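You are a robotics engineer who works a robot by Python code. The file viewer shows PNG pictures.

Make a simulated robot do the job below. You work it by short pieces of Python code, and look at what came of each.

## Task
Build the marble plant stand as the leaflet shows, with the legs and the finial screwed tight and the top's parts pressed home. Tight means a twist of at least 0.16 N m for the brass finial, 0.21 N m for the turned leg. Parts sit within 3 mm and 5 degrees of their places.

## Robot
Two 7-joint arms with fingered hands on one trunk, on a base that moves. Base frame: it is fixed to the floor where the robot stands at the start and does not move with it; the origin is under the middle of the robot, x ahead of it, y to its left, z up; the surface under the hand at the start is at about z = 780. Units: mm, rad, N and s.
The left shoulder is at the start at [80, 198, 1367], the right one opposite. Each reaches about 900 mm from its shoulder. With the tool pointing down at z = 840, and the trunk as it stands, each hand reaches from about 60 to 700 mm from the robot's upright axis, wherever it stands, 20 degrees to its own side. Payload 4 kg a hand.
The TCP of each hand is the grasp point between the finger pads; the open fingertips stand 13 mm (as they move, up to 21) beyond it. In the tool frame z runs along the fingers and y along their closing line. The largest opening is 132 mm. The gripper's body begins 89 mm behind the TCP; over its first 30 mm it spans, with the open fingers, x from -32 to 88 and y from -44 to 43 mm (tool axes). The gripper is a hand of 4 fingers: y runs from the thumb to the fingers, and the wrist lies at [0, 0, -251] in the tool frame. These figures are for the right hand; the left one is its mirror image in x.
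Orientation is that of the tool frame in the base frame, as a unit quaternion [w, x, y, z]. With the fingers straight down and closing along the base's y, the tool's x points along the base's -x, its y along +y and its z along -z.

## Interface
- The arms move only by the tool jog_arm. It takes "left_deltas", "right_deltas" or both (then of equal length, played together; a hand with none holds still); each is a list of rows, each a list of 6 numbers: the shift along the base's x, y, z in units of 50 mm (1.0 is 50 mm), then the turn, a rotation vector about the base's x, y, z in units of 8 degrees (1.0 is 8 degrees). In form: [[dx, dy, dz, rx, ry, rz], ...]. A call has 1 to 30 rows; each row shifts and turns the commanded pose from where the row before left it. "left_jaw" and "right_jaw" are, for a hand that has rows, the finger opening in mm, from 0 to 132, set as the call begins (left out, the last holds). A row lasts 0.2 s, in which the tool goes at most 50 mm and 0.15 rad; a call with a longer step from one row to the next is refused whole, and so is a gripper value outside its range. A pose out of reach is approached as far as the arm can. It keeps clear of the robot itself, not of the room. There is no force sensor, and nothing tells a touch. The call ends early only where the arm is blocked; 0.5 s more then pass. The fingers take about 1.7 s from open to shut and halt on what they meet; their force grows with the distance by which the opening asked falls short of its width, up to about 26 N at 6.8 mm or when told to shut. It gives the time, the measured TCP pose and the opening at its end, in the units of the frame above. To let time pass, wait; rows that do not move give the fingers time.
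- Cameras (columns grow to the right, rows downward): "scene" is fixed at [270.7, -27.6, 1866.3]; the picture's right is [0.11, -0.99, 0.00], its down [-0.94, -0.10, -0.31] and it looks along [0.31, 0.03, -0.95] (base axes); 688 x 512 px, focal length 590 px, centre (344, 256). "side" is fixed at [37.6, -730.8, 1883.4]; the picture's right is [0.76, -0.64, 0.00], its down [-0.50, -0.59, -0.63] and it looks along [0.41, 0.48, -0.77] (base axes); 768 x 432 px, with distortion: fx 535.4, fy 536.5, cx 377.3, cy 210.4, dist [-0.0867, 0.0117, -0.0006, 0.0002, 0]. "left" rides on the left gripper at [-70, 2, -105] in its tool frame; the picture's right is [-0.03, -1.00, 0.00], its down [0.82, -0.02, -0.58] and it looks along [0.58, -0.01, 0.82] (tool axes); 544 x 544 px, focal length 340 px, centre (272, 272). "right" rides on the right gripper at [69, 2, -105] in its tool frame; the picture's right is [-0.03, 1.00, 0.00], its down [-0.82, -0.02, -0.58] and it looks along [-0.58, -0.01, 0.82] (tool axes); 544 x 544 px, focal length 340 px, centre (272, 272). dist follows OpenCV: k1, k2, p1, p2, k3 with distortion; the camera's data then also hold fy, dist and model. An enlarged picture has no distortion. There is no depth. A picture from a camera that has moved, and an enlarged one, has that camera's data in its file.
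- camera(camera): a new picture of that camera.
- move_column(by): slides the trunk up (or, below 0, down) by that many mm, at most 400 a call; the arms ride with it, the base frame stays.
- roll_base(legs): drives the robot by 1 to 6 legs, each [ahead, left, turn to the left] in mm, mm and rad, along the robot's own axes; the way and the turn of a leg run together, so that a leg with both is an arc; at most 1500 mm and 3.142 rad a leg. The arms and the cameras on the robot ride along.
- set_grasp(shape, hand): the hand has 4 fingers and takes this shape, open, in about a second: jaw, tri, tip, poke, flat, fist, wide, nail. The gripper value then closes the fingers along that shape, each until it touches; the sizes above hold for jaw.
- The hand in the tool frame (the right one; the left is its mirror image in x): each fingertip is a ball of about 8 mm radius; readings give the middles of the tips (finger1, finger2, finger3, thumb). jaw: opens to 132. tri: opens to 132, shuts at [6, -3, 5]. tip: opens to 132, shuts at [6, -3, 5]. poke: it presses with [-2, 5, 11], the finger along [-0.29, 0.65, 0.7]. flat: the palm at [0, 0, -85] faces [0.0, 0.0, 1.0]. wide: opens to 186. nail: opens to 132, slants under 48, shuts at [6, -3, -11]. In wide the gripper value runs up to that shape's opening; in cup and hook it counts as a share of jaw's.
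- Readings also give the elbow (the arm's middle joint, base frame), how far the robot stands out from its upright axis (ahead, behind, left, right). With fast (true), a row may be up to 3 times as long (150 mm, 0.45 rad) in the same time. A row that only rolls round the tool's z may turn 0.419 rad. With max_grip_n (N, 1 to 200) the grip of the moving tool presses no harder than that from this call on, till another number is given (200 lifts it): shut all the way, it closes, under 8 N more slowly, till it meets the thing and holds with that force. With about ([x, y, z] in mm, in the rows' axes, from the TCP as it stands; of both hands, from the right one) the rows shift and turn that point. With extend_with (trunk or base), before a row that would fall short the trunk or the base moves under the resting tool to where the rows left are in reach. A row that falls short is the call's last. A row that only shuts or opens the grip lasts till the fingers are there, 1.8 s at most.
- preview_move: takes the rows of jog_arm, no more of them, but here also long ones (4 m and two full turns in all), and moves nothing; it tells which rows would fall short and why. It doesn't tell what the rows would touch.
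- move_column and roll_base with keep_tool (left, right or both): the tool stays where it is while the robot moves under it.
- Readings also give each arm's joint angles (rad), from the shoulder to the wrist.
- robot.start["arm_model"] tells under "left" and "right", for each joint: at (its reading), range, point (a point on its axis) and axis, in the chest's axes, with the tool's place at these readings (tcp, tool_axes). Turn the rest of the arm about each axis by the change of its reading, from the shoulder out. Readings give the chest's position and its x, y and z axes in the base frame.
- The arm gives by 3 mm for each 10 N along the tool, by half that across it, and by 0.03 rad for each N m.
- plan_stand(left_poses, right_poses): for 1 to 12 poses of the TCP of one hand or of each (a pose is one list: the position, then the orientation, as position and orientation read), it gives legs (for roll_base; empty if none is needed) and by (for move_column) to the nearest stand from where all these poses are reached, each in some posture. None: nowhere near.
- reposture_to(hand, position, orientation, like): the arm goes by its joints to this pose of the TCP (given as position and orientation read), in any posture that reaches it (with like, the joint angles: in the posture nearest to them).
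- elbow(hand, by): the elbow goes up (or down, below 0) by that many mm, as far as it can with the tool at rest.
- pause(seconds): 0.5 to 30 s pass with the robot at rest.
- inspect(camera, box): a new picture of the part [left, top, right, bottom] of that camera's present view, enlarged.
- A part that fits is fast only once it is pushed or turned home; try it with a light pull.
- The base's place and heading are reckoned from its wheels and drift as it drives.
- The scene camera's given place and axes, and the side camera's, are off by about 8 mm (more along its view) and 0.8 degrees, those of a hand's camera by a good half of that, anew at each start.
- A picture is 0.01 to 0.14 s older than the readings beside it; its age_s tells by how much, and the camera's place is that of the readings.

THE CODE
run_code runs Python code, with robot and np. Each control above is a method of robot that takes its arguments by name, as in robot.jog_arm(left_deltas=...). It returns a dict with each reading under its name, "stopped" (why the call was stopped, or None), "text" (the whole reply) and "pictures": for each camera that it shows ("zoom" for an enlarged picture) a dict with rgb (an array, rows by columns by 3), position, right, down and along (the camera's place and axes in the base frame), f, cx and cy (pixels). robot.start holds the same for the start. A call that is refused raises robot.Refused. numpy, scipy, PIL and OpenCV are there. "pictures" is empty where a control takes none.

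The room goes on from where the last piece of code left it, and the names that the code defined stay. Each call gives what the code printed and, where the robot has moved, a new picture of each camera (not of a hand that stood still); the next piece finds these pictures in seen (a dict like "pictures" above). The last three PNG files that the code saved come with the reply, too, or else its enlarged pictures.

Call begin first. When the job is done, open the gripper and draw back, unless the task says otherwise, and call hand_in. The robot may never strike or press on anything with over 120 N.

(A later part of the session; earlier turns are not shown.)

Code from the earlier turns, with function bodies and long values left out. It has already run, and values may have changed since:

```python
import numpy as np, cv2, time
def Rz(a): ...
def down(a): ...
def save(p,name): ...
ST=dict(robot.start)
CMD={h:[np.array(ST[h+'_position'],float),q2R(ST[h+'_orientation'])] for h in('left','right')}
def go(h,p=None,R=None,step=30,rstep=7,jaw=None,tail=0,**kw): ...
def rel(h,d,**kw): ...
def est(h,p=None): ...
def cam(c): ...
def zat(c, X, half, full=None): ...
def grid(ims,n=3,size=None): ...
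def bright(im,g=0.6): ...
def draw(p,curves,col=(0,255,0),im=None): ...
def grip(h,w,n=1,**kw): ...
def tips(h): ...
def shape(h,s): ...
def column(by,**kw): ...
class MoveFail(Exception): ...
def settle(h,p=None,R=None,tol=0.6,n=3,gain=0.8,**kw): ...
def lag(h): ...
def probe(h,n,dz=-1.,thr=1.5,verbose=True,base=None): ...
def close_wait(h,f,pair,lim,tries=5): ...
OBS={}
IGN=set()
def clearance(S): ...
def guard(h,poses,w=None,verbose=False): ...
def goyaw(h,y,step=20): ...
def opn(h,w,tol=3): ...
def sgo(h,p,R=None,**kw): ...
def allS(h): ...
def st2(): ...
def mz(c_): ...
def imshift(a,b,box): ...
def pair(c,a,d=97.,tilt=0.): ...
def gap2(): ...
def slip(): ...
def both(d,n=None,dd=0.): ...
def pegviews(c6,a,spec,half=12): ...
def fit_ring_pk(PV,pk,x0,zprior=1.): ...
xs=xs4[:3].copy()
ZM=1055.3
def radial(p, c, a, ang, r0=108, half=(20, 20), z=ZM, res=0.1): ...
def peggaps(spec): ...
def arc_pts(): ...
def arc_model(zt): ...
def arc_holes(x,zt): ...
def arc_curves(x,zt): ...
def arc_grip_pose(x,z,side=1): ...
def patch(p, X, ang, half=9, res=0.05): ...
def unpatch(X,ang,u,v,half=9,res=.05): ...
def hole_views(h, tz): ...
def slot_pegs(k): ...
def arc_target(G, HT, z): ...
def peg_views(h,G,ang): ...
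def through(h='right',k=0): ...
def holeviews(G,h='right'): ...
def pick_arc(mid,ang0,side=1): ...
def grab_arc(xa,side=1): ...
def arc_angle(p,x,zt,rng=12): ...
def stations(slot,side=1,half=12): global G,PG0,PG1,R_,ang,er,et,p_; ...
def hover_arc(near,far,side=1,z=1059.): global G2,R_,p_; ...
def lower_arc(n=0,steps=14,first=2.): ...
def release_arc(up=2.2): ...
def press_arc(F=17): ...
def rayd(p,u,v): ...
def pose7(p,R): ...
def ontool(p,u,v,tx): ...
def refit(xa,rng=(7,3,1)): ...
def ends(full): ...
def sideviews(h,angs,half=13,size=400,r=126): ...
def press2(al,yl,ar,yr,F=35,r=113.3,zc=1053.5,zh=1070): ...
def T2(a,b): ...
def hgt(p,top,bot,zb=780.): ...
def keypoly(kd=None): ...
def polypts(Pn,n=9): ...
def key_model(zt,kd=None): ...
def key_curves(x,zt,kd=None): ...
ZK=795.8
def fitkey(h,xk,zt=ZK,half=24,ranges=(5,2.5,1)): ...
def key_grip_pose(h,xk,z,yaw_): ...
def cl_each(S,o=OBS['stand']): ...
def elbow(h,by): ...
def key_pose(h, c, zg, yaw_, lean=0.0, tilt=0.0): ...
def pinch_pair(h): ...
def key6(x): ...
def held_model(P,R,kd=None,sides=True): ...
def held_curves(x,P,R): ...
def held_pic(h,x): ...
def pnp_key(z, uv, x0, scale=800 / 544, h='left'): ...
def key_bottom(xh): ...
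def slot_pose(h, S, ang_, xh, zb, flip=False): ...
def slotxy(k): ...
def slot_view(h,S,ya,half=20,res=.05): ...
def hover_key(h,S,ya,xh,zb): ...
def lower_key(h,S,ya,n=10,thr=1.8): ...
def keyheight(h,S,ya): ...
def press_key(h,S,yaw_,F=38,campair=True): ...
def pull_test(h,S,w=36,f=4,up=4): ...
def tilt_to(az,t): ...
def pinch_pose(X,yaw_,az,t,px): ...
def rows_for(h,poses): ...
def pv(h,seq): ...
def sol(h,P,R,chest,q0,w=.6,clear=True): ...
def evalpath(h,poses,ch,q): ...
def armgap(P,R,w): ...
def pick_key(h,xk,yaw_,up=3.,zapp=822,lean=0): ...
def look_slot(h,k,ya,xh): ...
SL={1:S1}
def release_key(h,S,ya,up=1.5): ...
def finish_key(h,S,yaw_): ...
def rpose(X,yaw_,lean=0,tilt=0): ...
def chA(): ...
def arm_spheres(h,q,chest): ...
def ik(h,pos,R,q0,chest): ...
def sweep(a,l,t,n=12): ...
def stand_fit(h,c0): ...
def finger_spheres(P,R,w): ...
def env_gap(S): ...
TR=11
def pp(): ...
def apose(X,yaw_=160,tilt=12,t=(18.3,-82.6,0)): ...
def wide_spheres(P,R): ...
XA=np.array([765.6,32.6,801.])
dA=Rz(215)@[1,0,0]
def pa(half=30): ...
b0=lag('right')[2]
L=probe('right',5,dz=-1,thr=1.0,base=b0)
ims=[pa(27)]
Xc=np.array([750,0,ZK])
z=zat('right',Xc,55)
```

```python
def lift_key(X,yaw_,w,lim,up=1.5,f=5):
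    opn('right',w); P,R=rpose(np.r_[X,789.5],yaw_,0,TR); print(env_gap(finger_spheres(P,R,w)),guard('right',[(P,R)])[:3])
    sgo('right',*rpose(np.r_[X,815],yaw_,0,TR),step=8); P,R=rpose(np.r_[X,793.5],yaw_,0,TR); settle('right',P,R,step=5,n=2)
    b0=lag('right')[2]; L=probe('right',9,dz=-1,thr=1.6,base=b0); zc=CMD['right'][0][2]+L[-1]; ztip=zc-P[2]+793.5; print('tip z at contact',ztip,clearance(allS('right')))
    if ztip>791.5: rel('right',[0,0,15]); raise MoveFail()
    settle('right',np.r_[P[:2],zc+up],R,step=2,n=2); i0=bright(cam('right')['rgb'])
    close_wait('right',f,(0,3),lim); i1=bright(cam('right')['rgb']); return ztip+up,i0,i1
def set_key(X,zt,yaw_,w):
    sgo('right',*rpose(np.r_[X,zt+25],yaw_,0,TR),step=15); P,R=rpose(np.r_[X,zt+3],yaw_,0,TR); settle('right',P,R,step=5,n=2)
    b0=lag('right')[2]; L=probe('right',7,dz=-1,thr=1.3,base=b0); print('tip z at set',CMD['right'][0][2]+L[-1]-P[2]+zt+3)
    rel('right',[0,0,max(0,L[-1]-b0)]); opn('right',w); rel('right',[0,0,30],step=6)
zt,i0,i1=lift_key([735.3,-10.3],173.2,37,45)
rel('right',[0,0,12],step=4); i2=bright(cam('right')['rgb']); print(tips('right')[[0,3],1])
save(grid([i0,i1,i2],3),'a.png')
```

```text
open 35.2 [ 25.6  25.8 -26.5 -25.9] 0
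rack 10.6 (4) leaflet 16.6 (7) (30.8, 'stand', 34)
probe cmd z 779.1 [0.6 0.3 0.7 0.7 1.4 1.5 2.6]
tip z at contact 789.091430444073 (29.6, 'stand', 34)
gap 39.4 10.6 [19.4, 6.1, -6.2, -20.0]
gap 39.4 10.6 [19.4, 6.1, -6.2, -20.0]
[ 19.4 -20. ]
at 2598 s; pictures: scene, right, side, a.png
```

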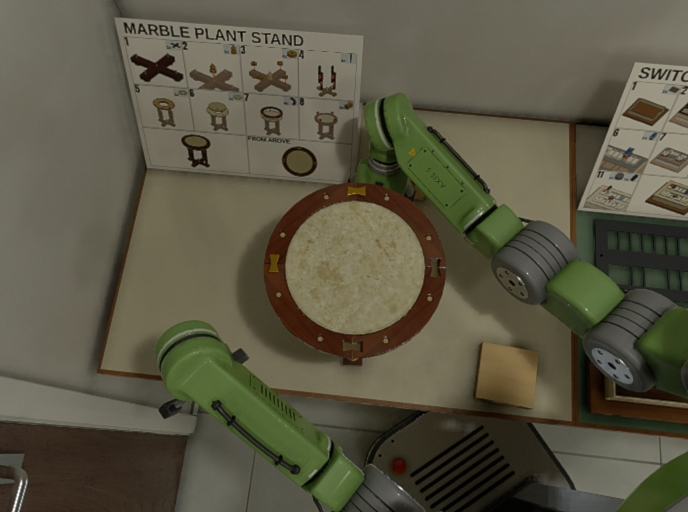

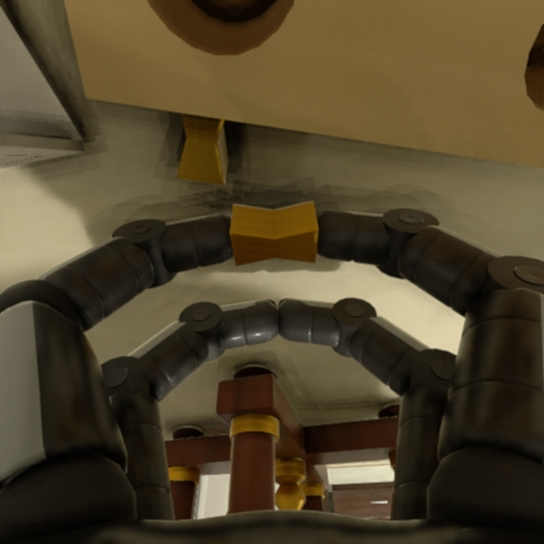

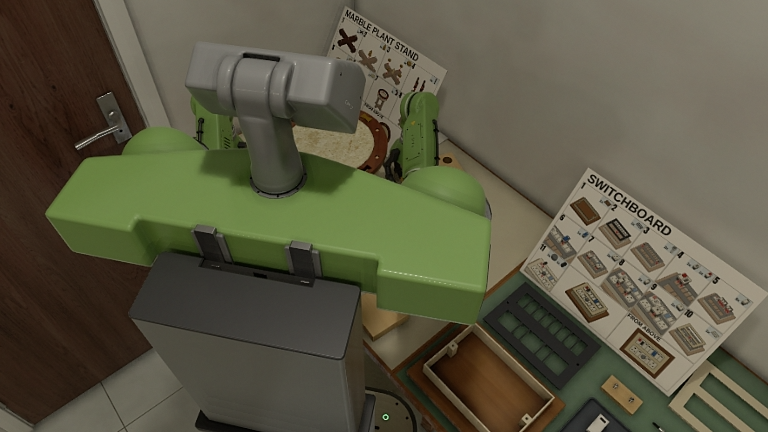

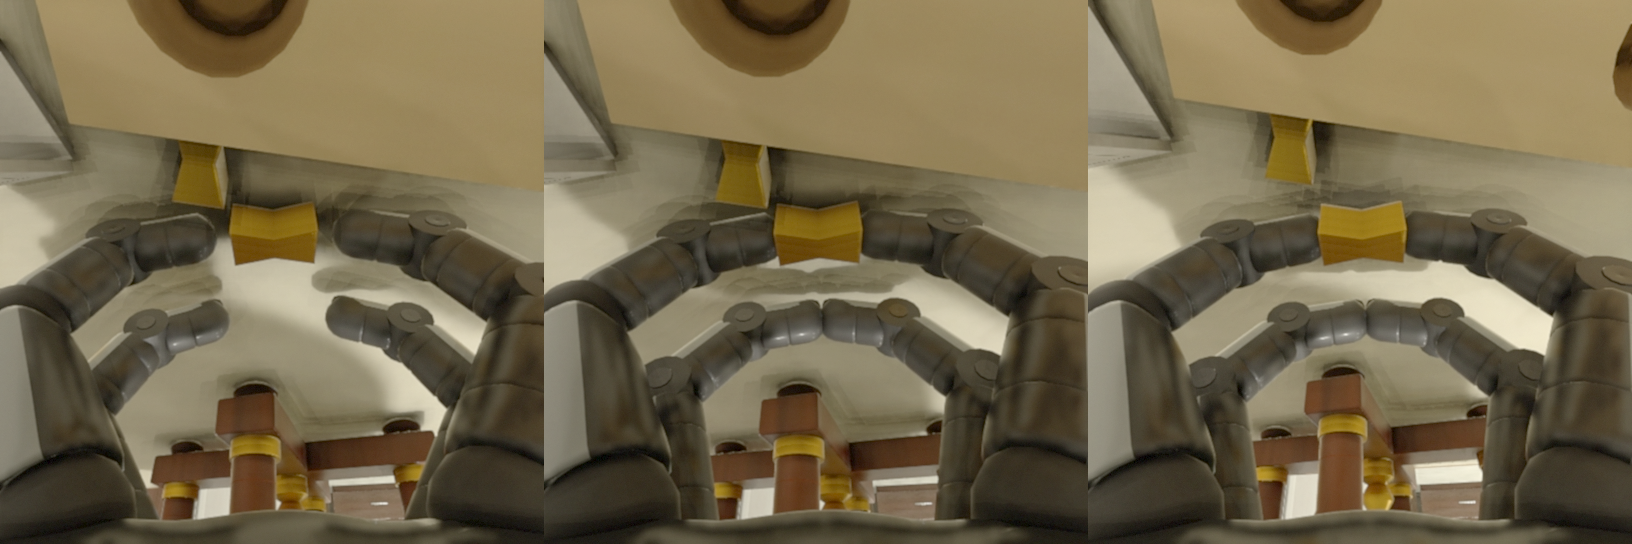

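```python
sgo('right',*rpose([728,-30,835],173.2,0,TR),step=12); sgo('right',*rpose([735,-180,835],173.2,0,TR),step=20)
set_key([770,-270],zt,173.2,40); K3=np.array([770,-270,83.2])
K4=np.array([767,3.4,-19.5]); e4=Rz(K4[2])@[1,0,0]
for s in (5,8,9.5):
    for y_ in (160.5,166,172):
        X=K4[:2]-s*e4[:2]; print(s,y_,[env_gap(finger_spheres(*rpose(np.r_[X,790],y_,0,t_),19)) for t_ in (8,)])
```

```text
probe cmd z 781.2 [-0.1 -0.2  0.4  0.3  1. ]
tip z at set 789.5564930590584
open 39.9 [ 27.6  26.9 -27.3 -28.7] 0
5 160.5 ['rack 5.1 (4) leaflet -11.7 (9)']
5 166 ['rack 0.9 (4) leaflet -8.7 (8)']
5 172 ['rack -2.8 (3) leaflet -6.3 (7)']
8 160.5 ['rack 7.8 (4) leaflet -9.9 (8)']
8 166 ['rack 3.3 (4) leaflet -6.9 (7)']
8 172 ['rack -0.9 (4) leaflet -4.8 (7)']
9.5 160.5 ['rack 9.1 (4) leaflet -8.6 (8)']
9.5 166 ['rack 4.6 (4) leaflet -6.4 (7)']
9.5 172 ['rack 0.1 (4) leaflet -3.8 (7)']
at 2612 s; pictures: scene, right, side
```

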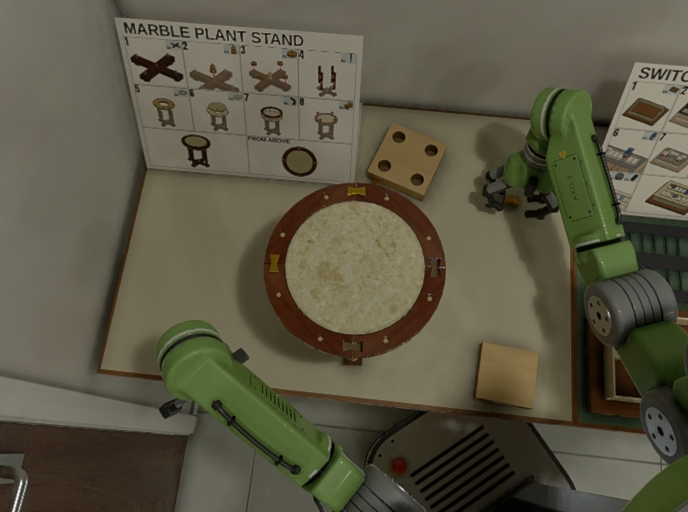

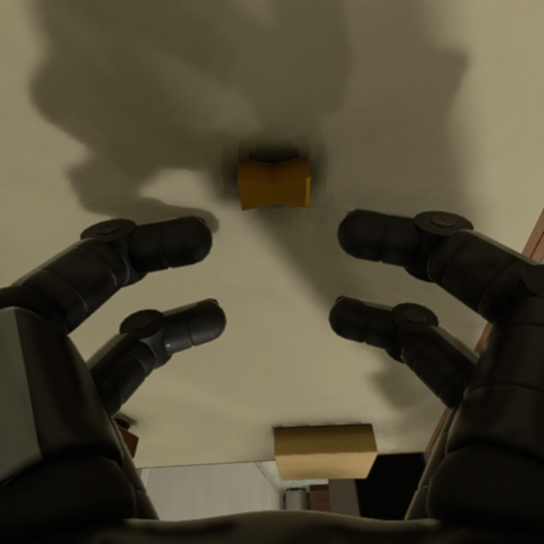

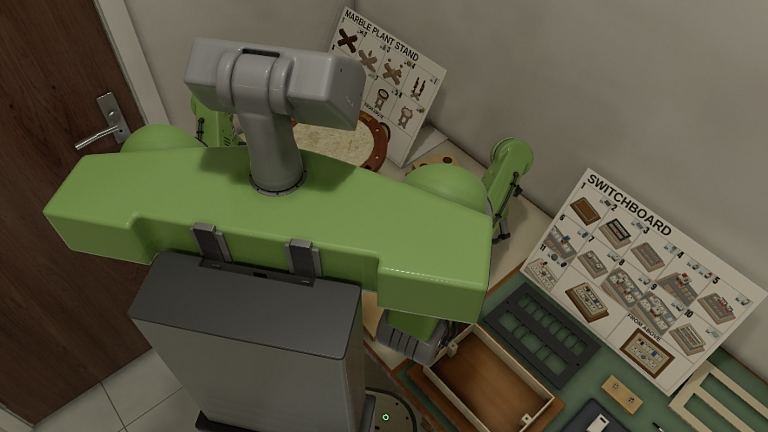

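```python
sgo('right',[730,-150,865],down(165),step=20); sgo('right',[730,-90,865],down(160),step=20)
shape('right','wide'); grip('right',165,n=4); TA=tips('right')[3].copy(); print(tips('right'))
XB=np.r_[K4[:2]-3*e4[:2],ZK+8]
def wide_spheres(P,R): return np.array([np.r_[P+R@[px,sg*y,z_],rad] for px in (18,-18) for sg in (-1,1) for y,z_,rad in ((-TA[1],TA[2],8.5),(-TA[1]-5,TA[2]-22,11),(72,-55,13))])
print(env_gap(wide_spheres(*apose(XB,160,10,TA))),guard('right',[apose(XB,160,10,TA),apose(XB+[-35,0,0],160,10,TA)],w=165)[:3])
sgo('right',*apose(XB+[-5,-5,35],160,10,TA),step=12); settle('right',*apose(XB+[0,0,5],160,10,TA),step=6,n=2)
def pb(c=(755,3),half=27): 
    z=zat('right',[c[0],c[1],ZK],45); im=patch(z,np.array([c[0],c[1],ZK]),0,half=half,res=.1); A=z['P']+z['R']@tips('right')[3]; print('tip',A.round(1),lag('right')[:3])
    cv2.circle(im,(int(half*10-(A[1]-c[1])*10),int(half*10-(A[0]-c[0])*10)),80,(0,255,0),1); return im
ims=[pb()]
b0=lag('right')[2]; L=probe('right',10,dz=-1,thr=1.2,base=b0); ims.append(pb())
dB=Rz(175)@[1,0,0]; rel('right',7*dB,step=2); ims.append(pb())
save(grid(ims,3),'a.png')
```

```text
[[ 17.8  89.7  -5.6]
 [-18.7  90.2  -5.6]
 [-18.  -90.6  -4.9]
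 [ 18.2 -90.8  -5.1]]
rack 6.9 (0) leaflet 32.0 (0) (41.6, 'arm0', 1)
tip [764.4   4.2 809.2] [ 0.33 -0.29  0.75]
probe cmd z 796.9 [1.7 0.6 0.2 1.1 0.8 1.  1.9 1.4 1.1 2.2]
tip [764.2   2.8 802.4] [-0.2  -0.28  2.16]
tip [759.7   4.4 802.6] [ 1.78 -0.21  2.22]
at 2628 s; pictures: scene, right, side, a.png
```

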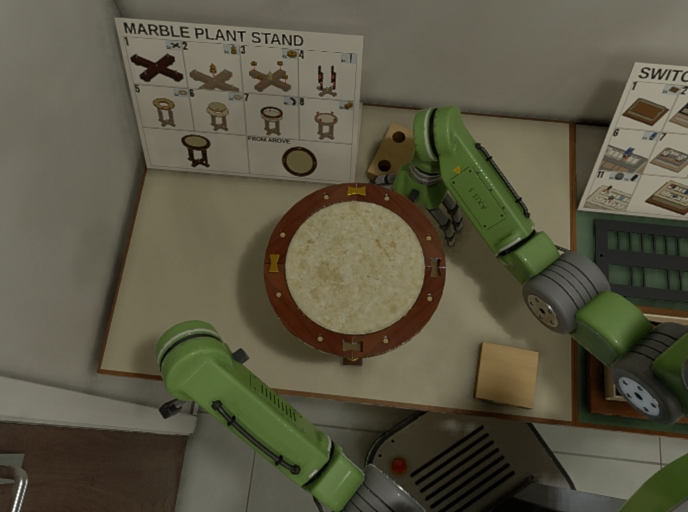

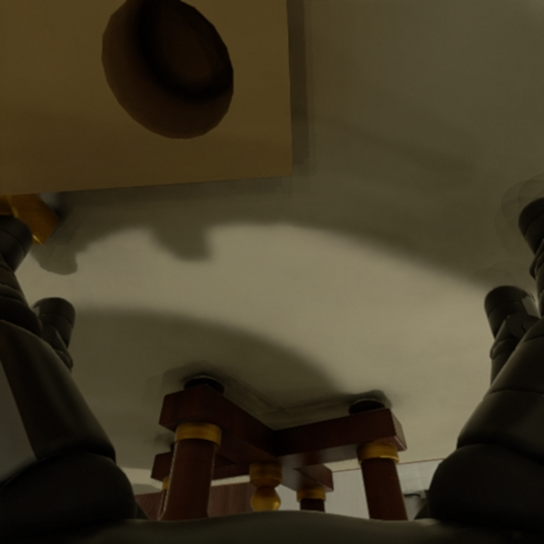

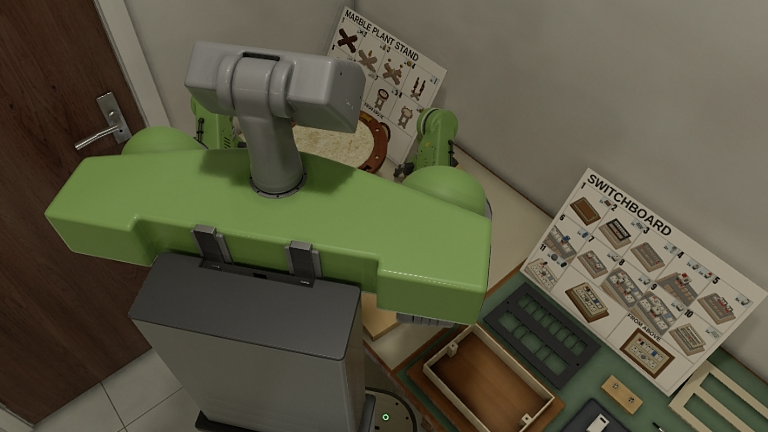

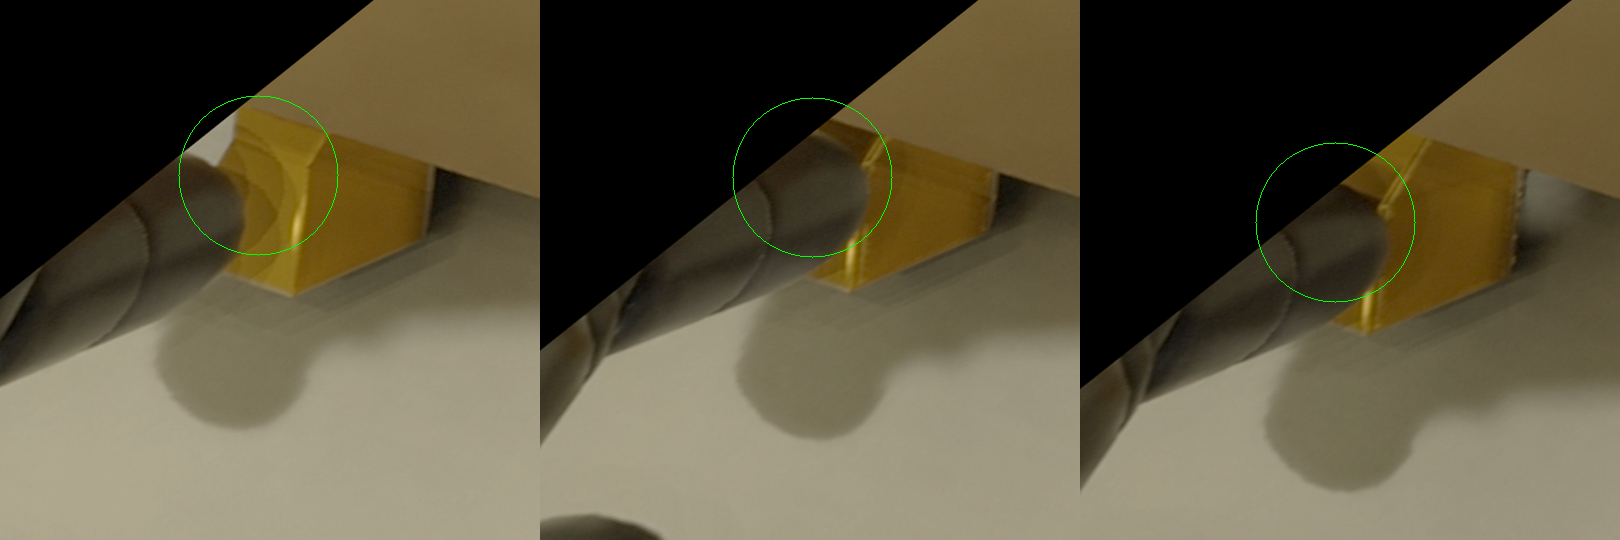

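```python
rel('right',[0,0,.5]); ims=[]
for i in range(3):
    rel('right',9.5*(Rz(180)@[1,0,0]),step=2); ims.append(pb((745,3)))
save(grid(ims,3),'a.png')
```

```text
tip [748.7   3.3 802. ] [0.98 0.06 1.99]
tip [739.    4.8 801.5] [ 0.54 -0.13  1.3 ]
tip [729.7   4.  801.9] [ 0.22 -0.25  1.82]
at 2633 s; pictures: scene, right, side, a.png
```

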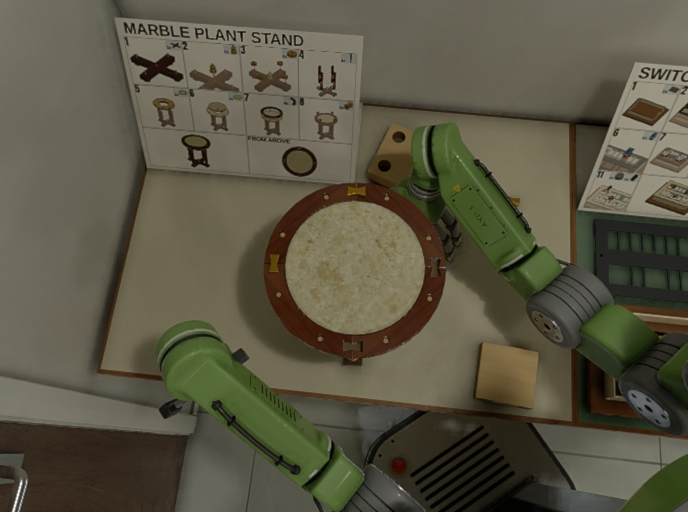

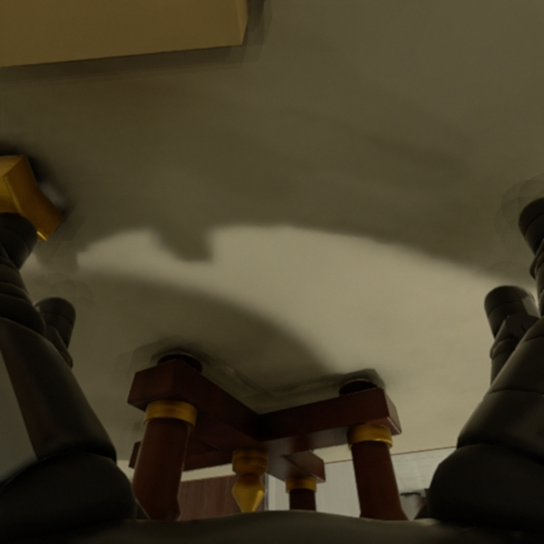

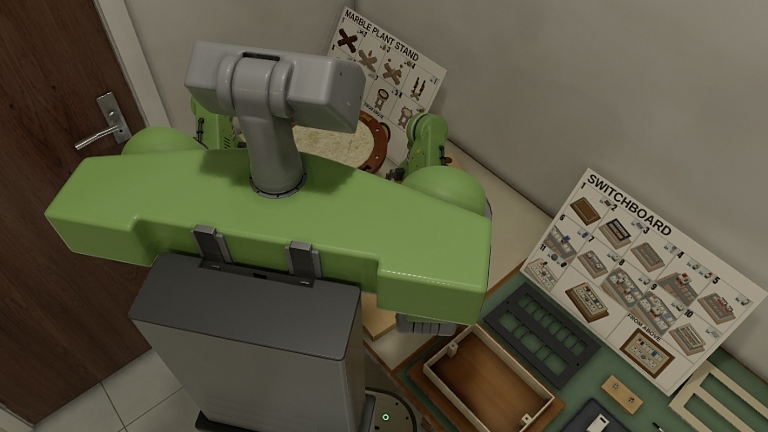

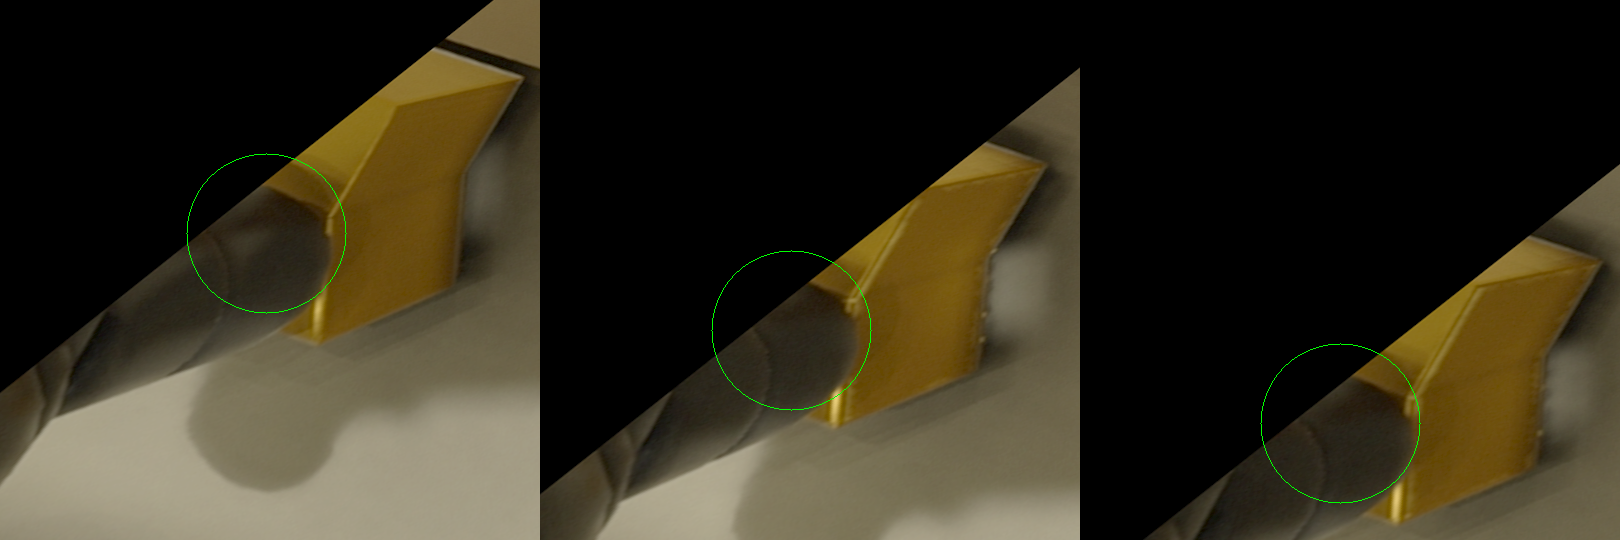

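```python
rel('right',[0,0,4],step=2); rel('right',[3,0,45],step=10); sgo('right',[725,-70,865],down(163),step=15); shape('right','nail'); grip('right',26,n=5,max_grip_n=200)
TR=12; sgo('right',*rpose([732,2,822],163,0,TR),step=12); settle('right',n=1); print(clearance(allS('right')))
K4,i0=fitkey('right',np.array([732.5,1.5,-17.]),ranges=(6,3,1.5,1)); save(i0,'a.png')
P,R=rpose(np.r_[K4[:2],790],K4[2]+180,0,TR); print(env_gap(finger_spheres(P,R,24)),guard('right',[(P,R)])[:3])
```

```text
(26.2, 'stand', 34)
fit [732.69   3.1  -18.72] n [47] of 54 med 0.10 inl 0.90
rack 28.7 (4) leaflet 11.7 (7) (27.5, 'stand', 34)
at 2643 s; pictures: scene, right, side, a.png
```

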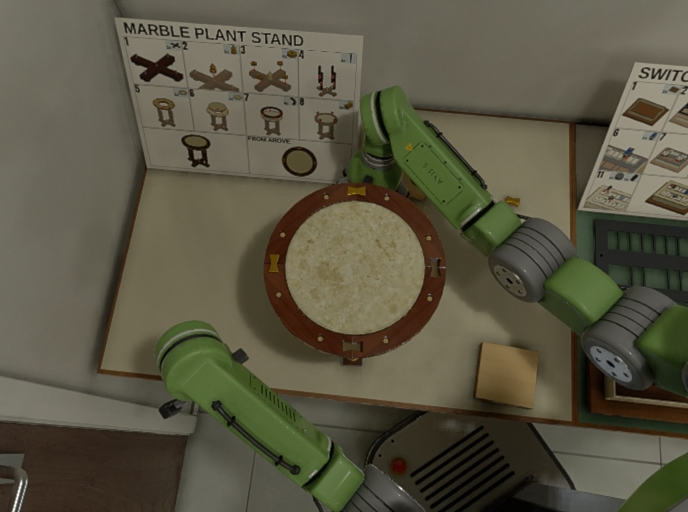

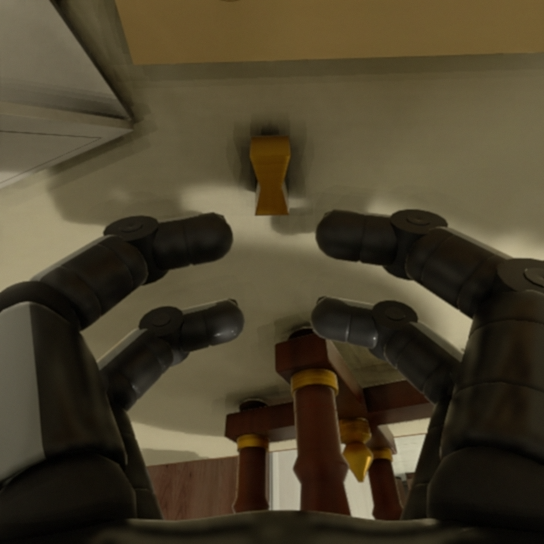

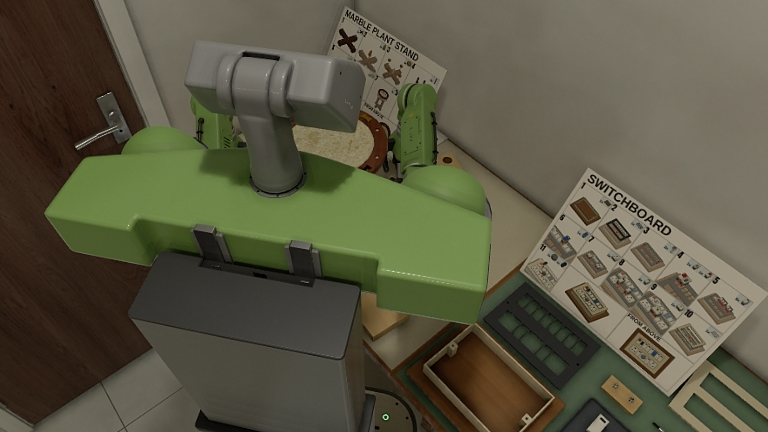

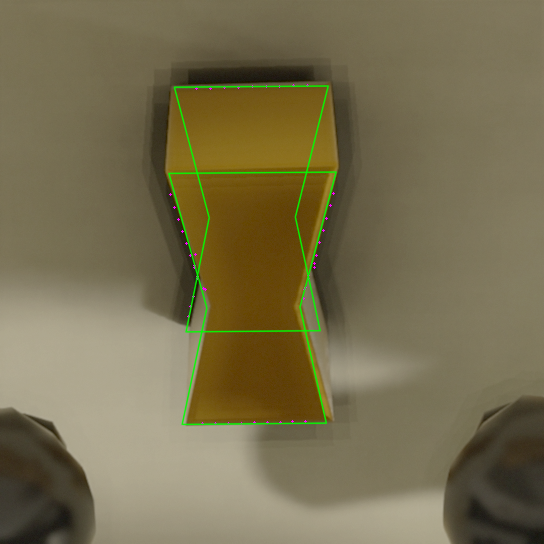

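```python
zt,i0,i1=lift_key(K4[:2]+[0.6,-.3],161.8,25,27,up=2)
rel('right',[0,0,12],step=4); print(tips('right')[[0,3],1])
sgo('right',*rpose([728,-30,835],161.8,0,TR),step=12); sgo('right',*rpose([725,-180,835],161.8,0,TR),step=20)
set_key([715,-190],zt,161.8,28)
z,i2=pick_key('right',np.array([715,-190,-18.2]),161.8)
save(grid([bright(z['rgb']),i2],2,size=800),'a.png')
```

```text
open 25.3 [ 21.2  21.4 -21.3 -19.8] 0
rack 27.5 (4) leaflet 11.1 (7) (27.9, 'stand', 34)
probe cmd z 780.5 [-0.1 -0.4 -0.1  0.   0.6  1.5]
tip z at contact 789.0233577316723 (28.8, 'stand', 34)
gap 21.9 2.4 [9.5, 6.0, -6.4, -12.4]
gap 21.9 2.4 [9.5, 6.0, -6.4, -12.4]
[  9.5 -12.4]
probe cmd z 780.0 [-0.2  0.7  0.9  1.4  2.5  2.1  2.9]
tip z at set 789.9498023028101
open 30.0 [ 24.6  21.8 -21.3 -23.2] 0
open 25.8 [ 20.3  19.9 -20.5 -20.3] 0
fit [ 716.51 -188.49  -20.96] n [54] of 54 med 0.14 inl 0.86
fit [ 716.25 -188.27  -20.61] n [52] of 54 med 0.10 inl 0.82
probe cmd z 774.0 [-0.3  0.1 -0.8 -1.2 -0.3  0.8  1.3  2.9]
tip z at contact 787.8848739740088
gap 20.9 2.7 [9.1, 5.7, -5.9, -11.8]
gap 20.9 2.7 [9.1, 5.7, -5.9, -11.8]
[ 18.1   9.1 -10.9  18.9 -11.8 -11.3]
at 2687 s; pictures: scene, right, side, a.png
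```

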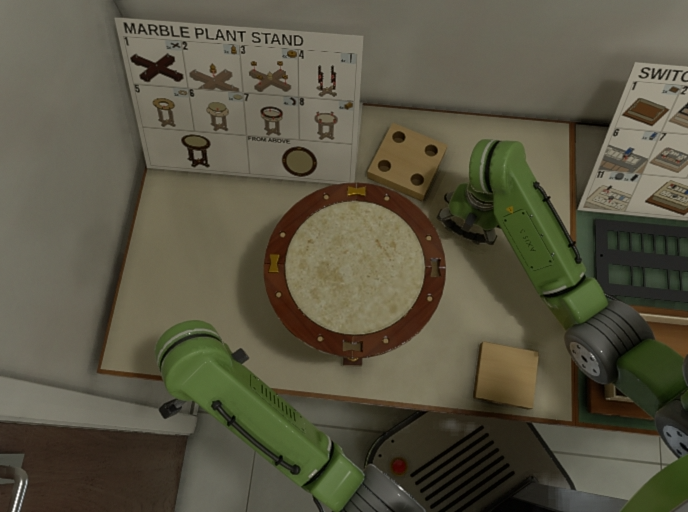

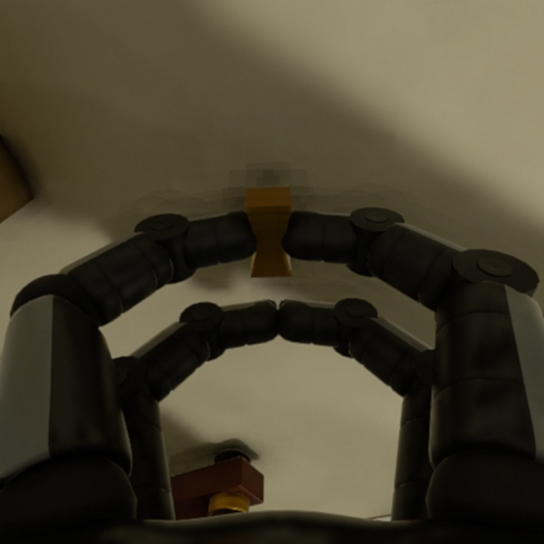

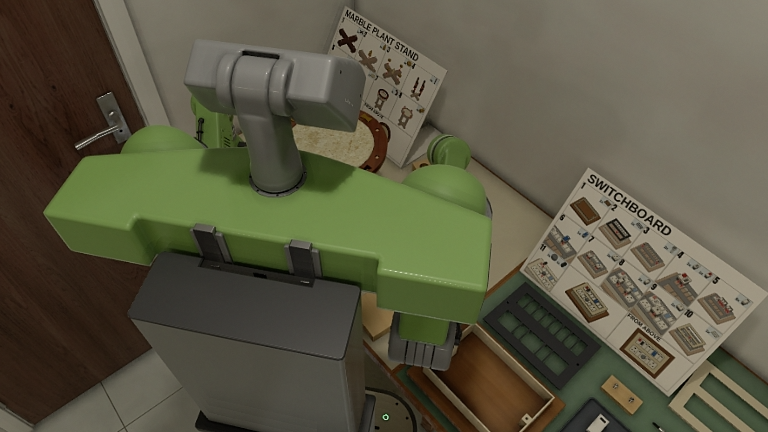

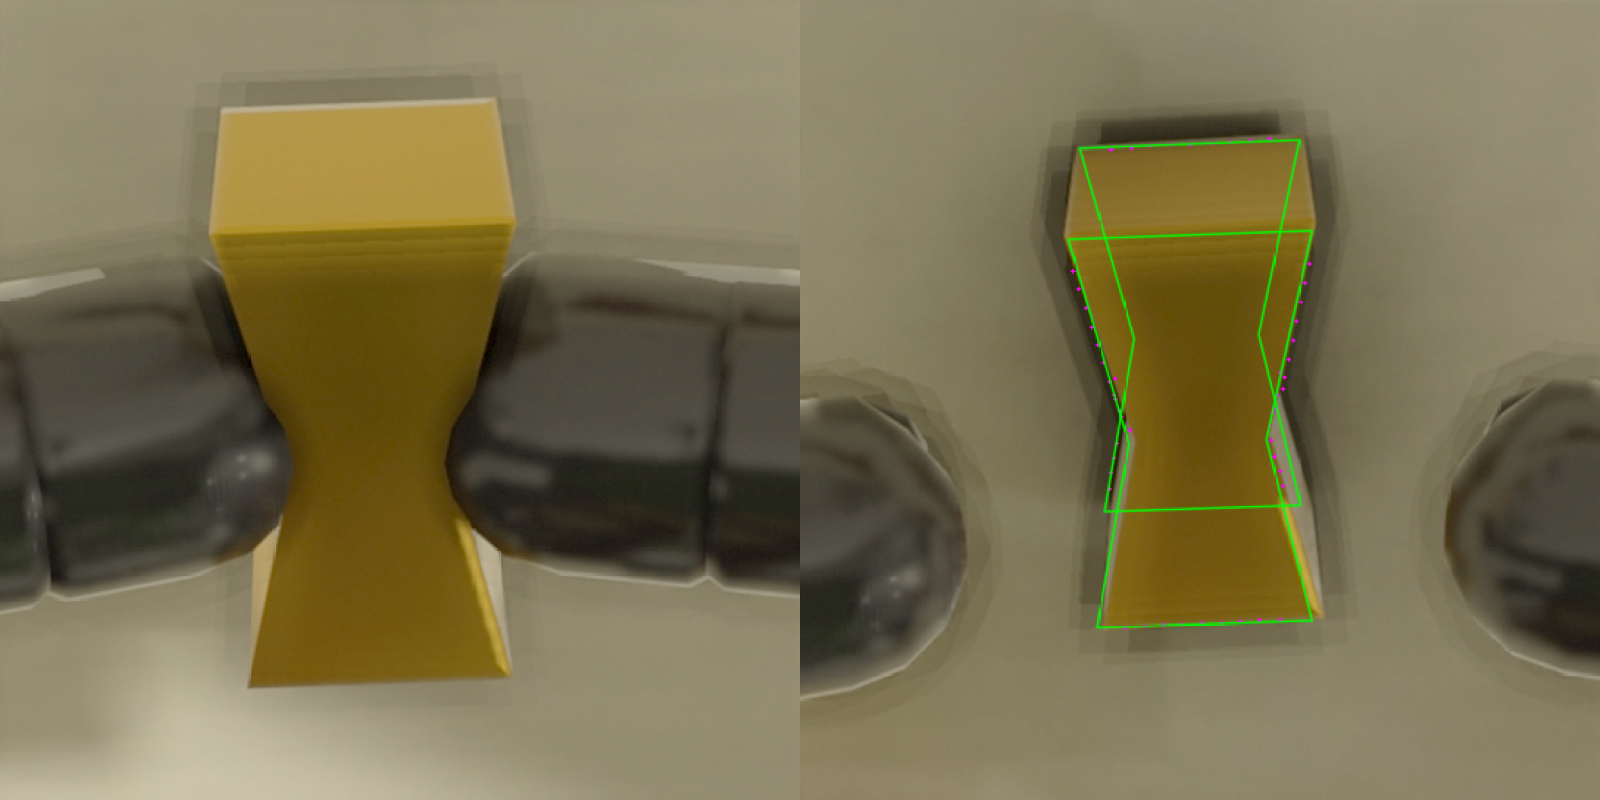

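```python
xh=pnp_key(z,[(221,108),(496,97),(209,235),(516,223),None,None,(247,688),(513,678)],np.array([18,-1.3,-14.,0,0,0]),h='right'); print(key_bottom(xh)[0])
sgo('right',[680,-190,880],down(130),step=15); column(1433-ST['chest position'][2]); sgo('left',[200,230,1080],None); print(est('right')[0])
def vang(h,ya): return ya+(180 if h=='right' else 0)
def look_slot(h,k,ya,xh):
    S0=slotxy(k); IGN.update(OBS)
    try:
        p_,R_=slot_pose(h,S0,ya,xh,ZM+22); go(h,np.r_[CMD[h][0][:2],max(1081,CMD[h][0][2])],None); goyaw(h,ya); sgo(h,np.r_[p_[:2],1081],R_,step=20); settle(h,p_-Rz(vang(h,ya))@[14,0,0],R_,n=2)
    finally: IGN.clear()
    return S0,slot_view(h,S0,vang(h,ya))[0]
def hover_key(h,S,ya,xh,zb):
    p_,R_=slot_pose(h,S,ya,xh,zb); va=vang(h,ya)
    IGN.update(OBS)
    try: go(h,p_+[0,0,5],R_,step=8); settle(h,p_,R_,step=3,tol=.4)
    finally: IGN.clear()
    im,zs=slot_view(h,S,va); cb,Rk=key_bottom(xh)
    Pn=keypoly(); Pn=np.vstack([Pn,Pn[:1]]); W=(Pn@Rk.T+cb)@zs['R'].T+zs['P']; print('key bottom',zs['P']+zs['R']@cb,'slot',S)
    q=(W-S)@Rz(va); uv=np.c_[400-q[:,1]*20,400-q[:,0]*20]; cv2.polylines(im,[np.round(uv*16).astype(np.int32)],False,(0,255,0),1,cv2.LINE_AA,4)
    return im
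ya=xs[2]+90; IGN.update(OBS); go('right',np.r_[CMD['right'][0][:2],1081],None); sgo('right',[570,-40,1081],down(ya),step=20); IGN.clear()
S0,im=look_slot('right',2,ya,xh); save(im,'a.png')
```

```text
held [ 18.26  -1.37 -15.44   1.05   0.3    0.08] res px 2.1
[18.34 -1.66  0.46]
chest [218.2, -334.6, 1425.0] ['right hand out of reach, approached as far as the arm can: row 1']
[ 679.97 -190.47 1069.41]
at 2702 s; pictures: scene, right, left, side, a.png
```

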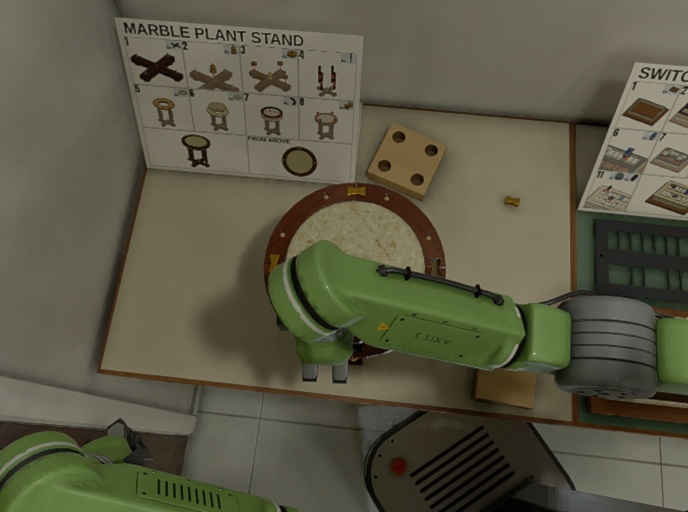

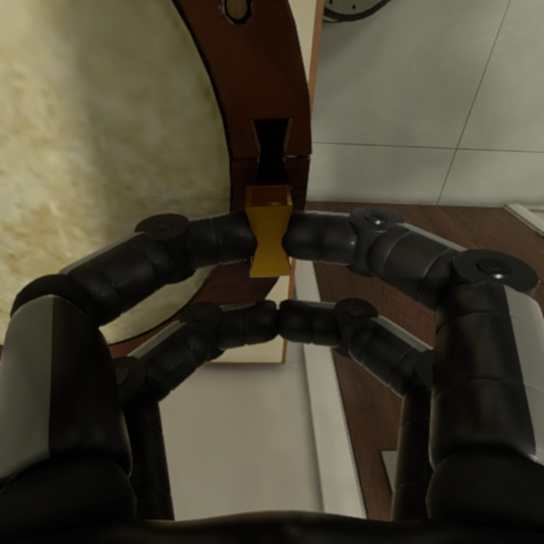

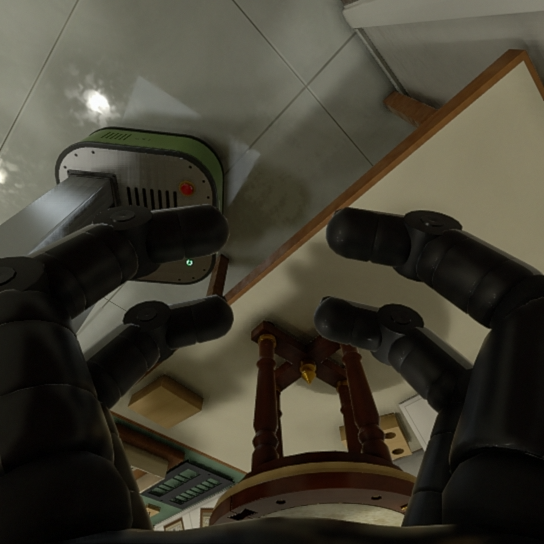

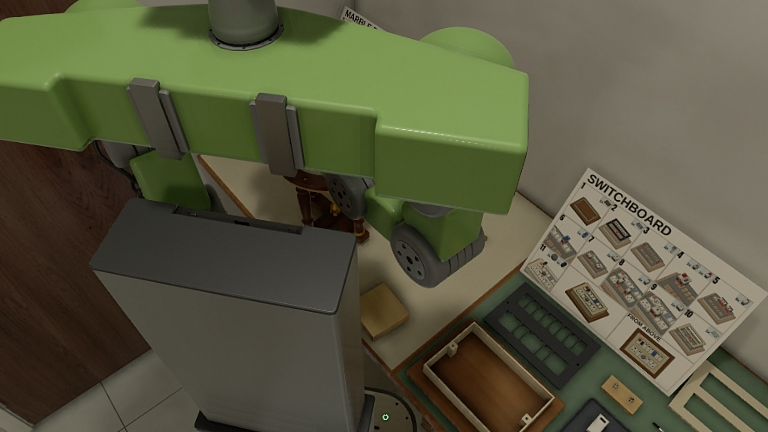

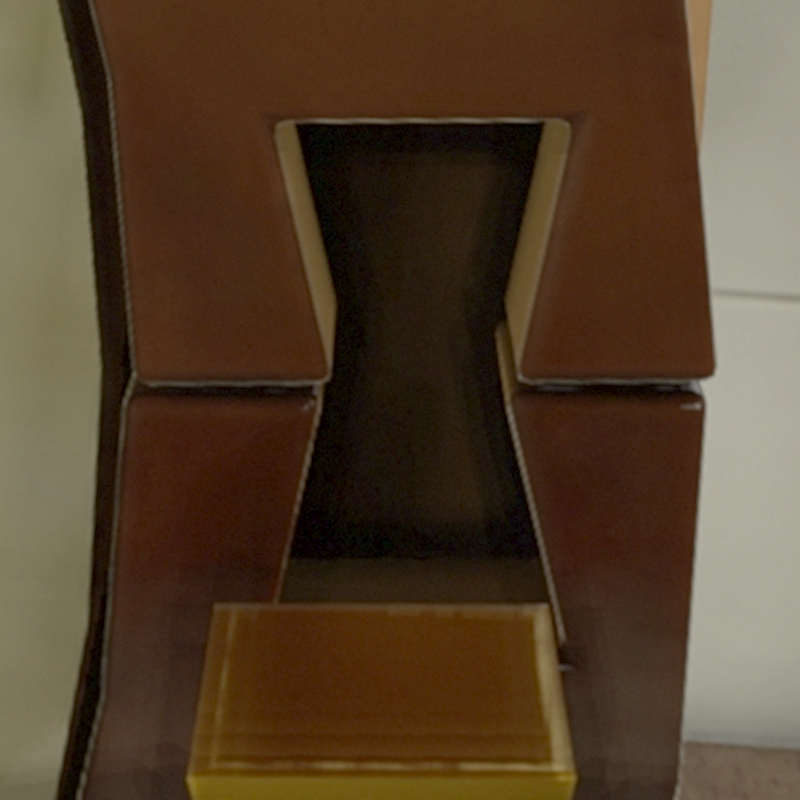

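```python
va=vang('right',ya); S1=unpatch(S0,va,420,387,half=20); SL[2]=S1
save(hover_key('right',S1,ya-.3,xh,ZM+2.),'a.png')
```

```text
key bottom [ 402.48   -1.62 1057.2 ] slot [ 403.04   -1.59 1055.3 ]
at 2705 s; pictures: scene, right, side, a.png
```

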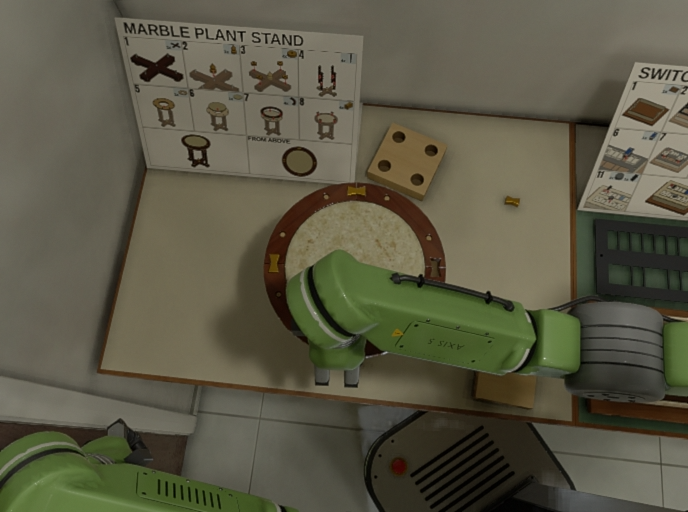

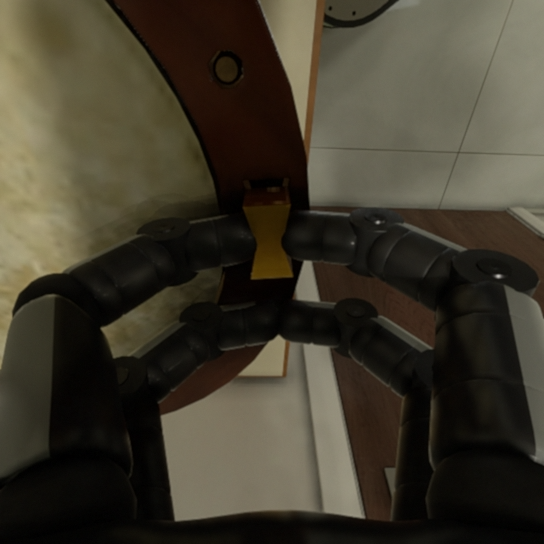

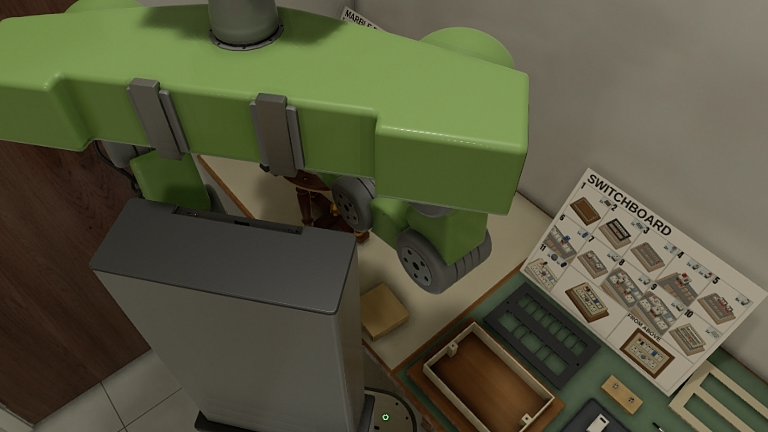

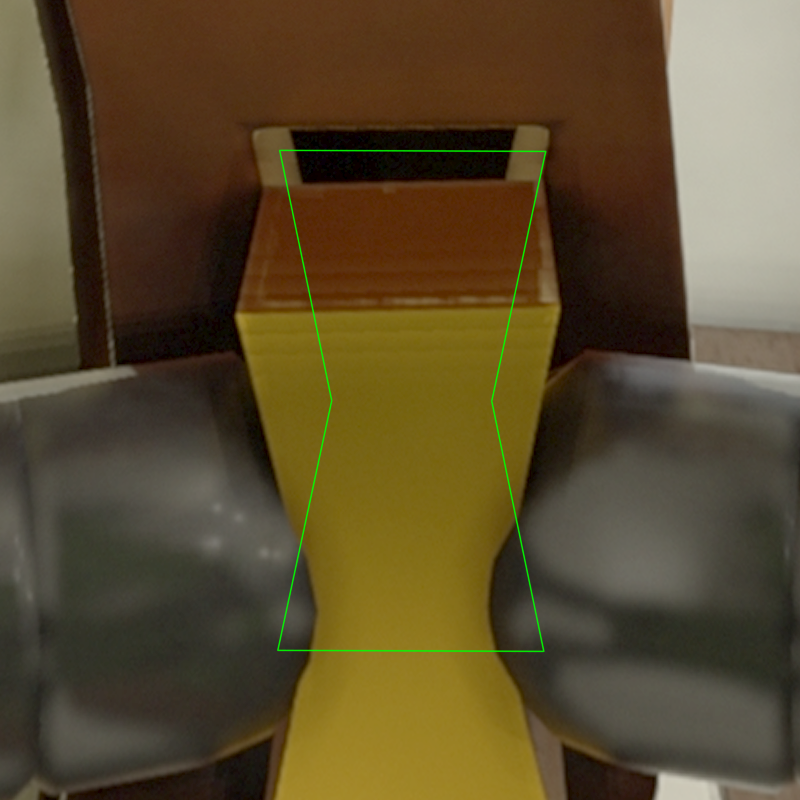

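```python
z=held_pic('right',[18,0,-13]); save(grid([bright(z['rgb'],.5),draw(z,held_curves(xh*[1,1,1,1,1,1],z['P'],z['R']))],2,size=800),'a.png'); print(tips('right'))
```

```text
[[ 18.1   9.1 -10.9]
 [-17.7   5.7 -12.7]
 [-18.3  -5.9 -11.9]
 [ 18.1 -11.8  -9.8]]
at 2705 s; pictures: a.png
```

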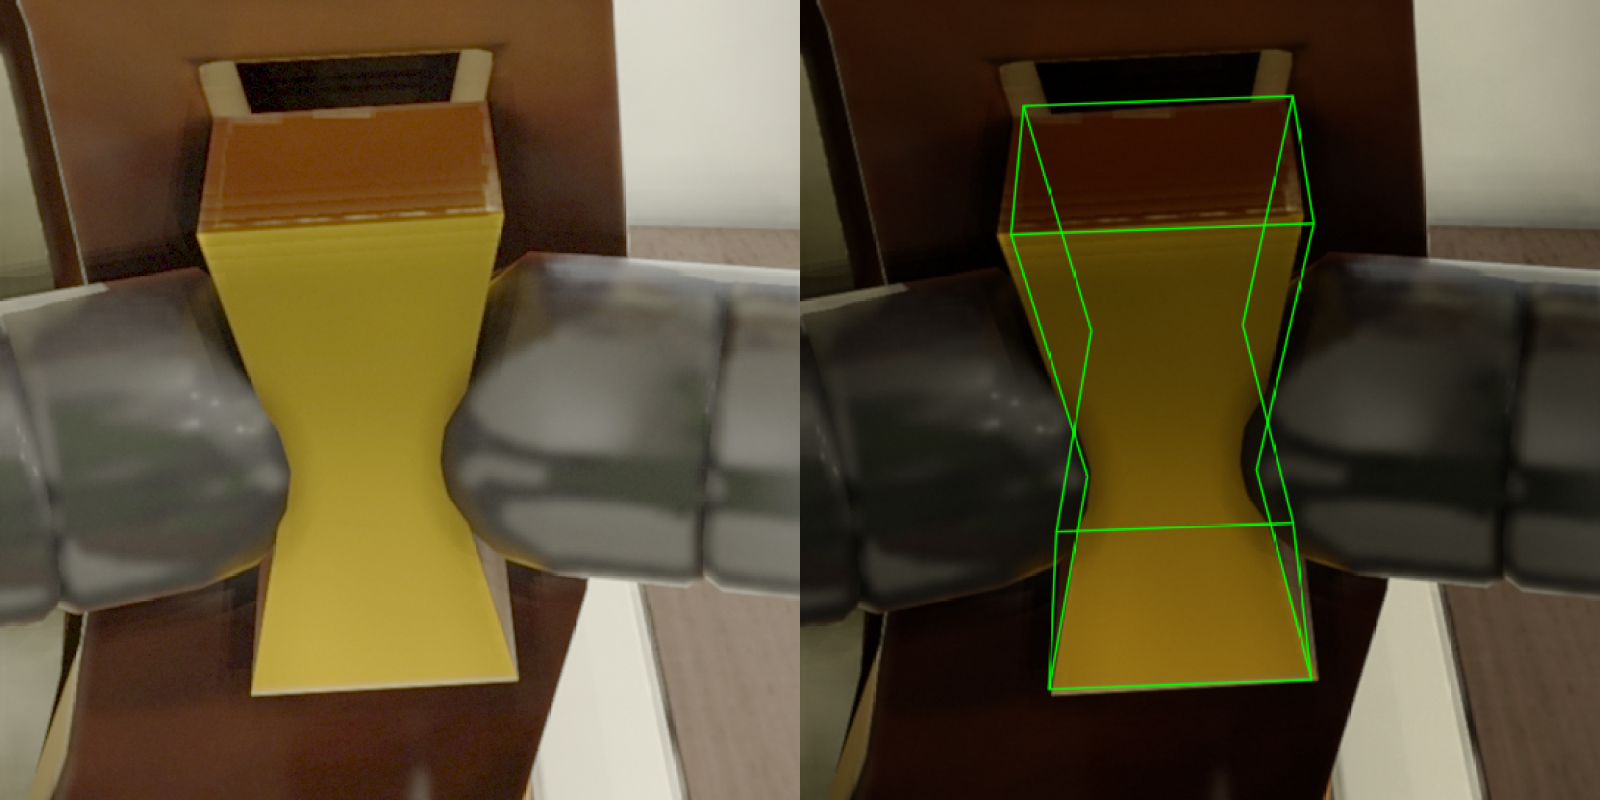

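```python
xh=pnp_key(z,[(212,117),(487,99),(197,233),(504,212),None,None,(251,696),(518,681)],xh,h='right'); print(key_bottom(xh)[0])
S1=S1+Rz(va)@[.3,0,0]
save(hover_key('right',S1,ya-.3,xh,ZM+2.),'a.png')
```

```text
held [ 18.58  -1.52 -15.89   0.86  -1.96  -1.63] res px 2.4
[18.03 -1.75  0.  ]
key bottom [ 402.38   -2.65 1057.93] slot [ 403.08   -1.88 1055.3 ]
at 2708 s; pictures: scene, side, a.png
```

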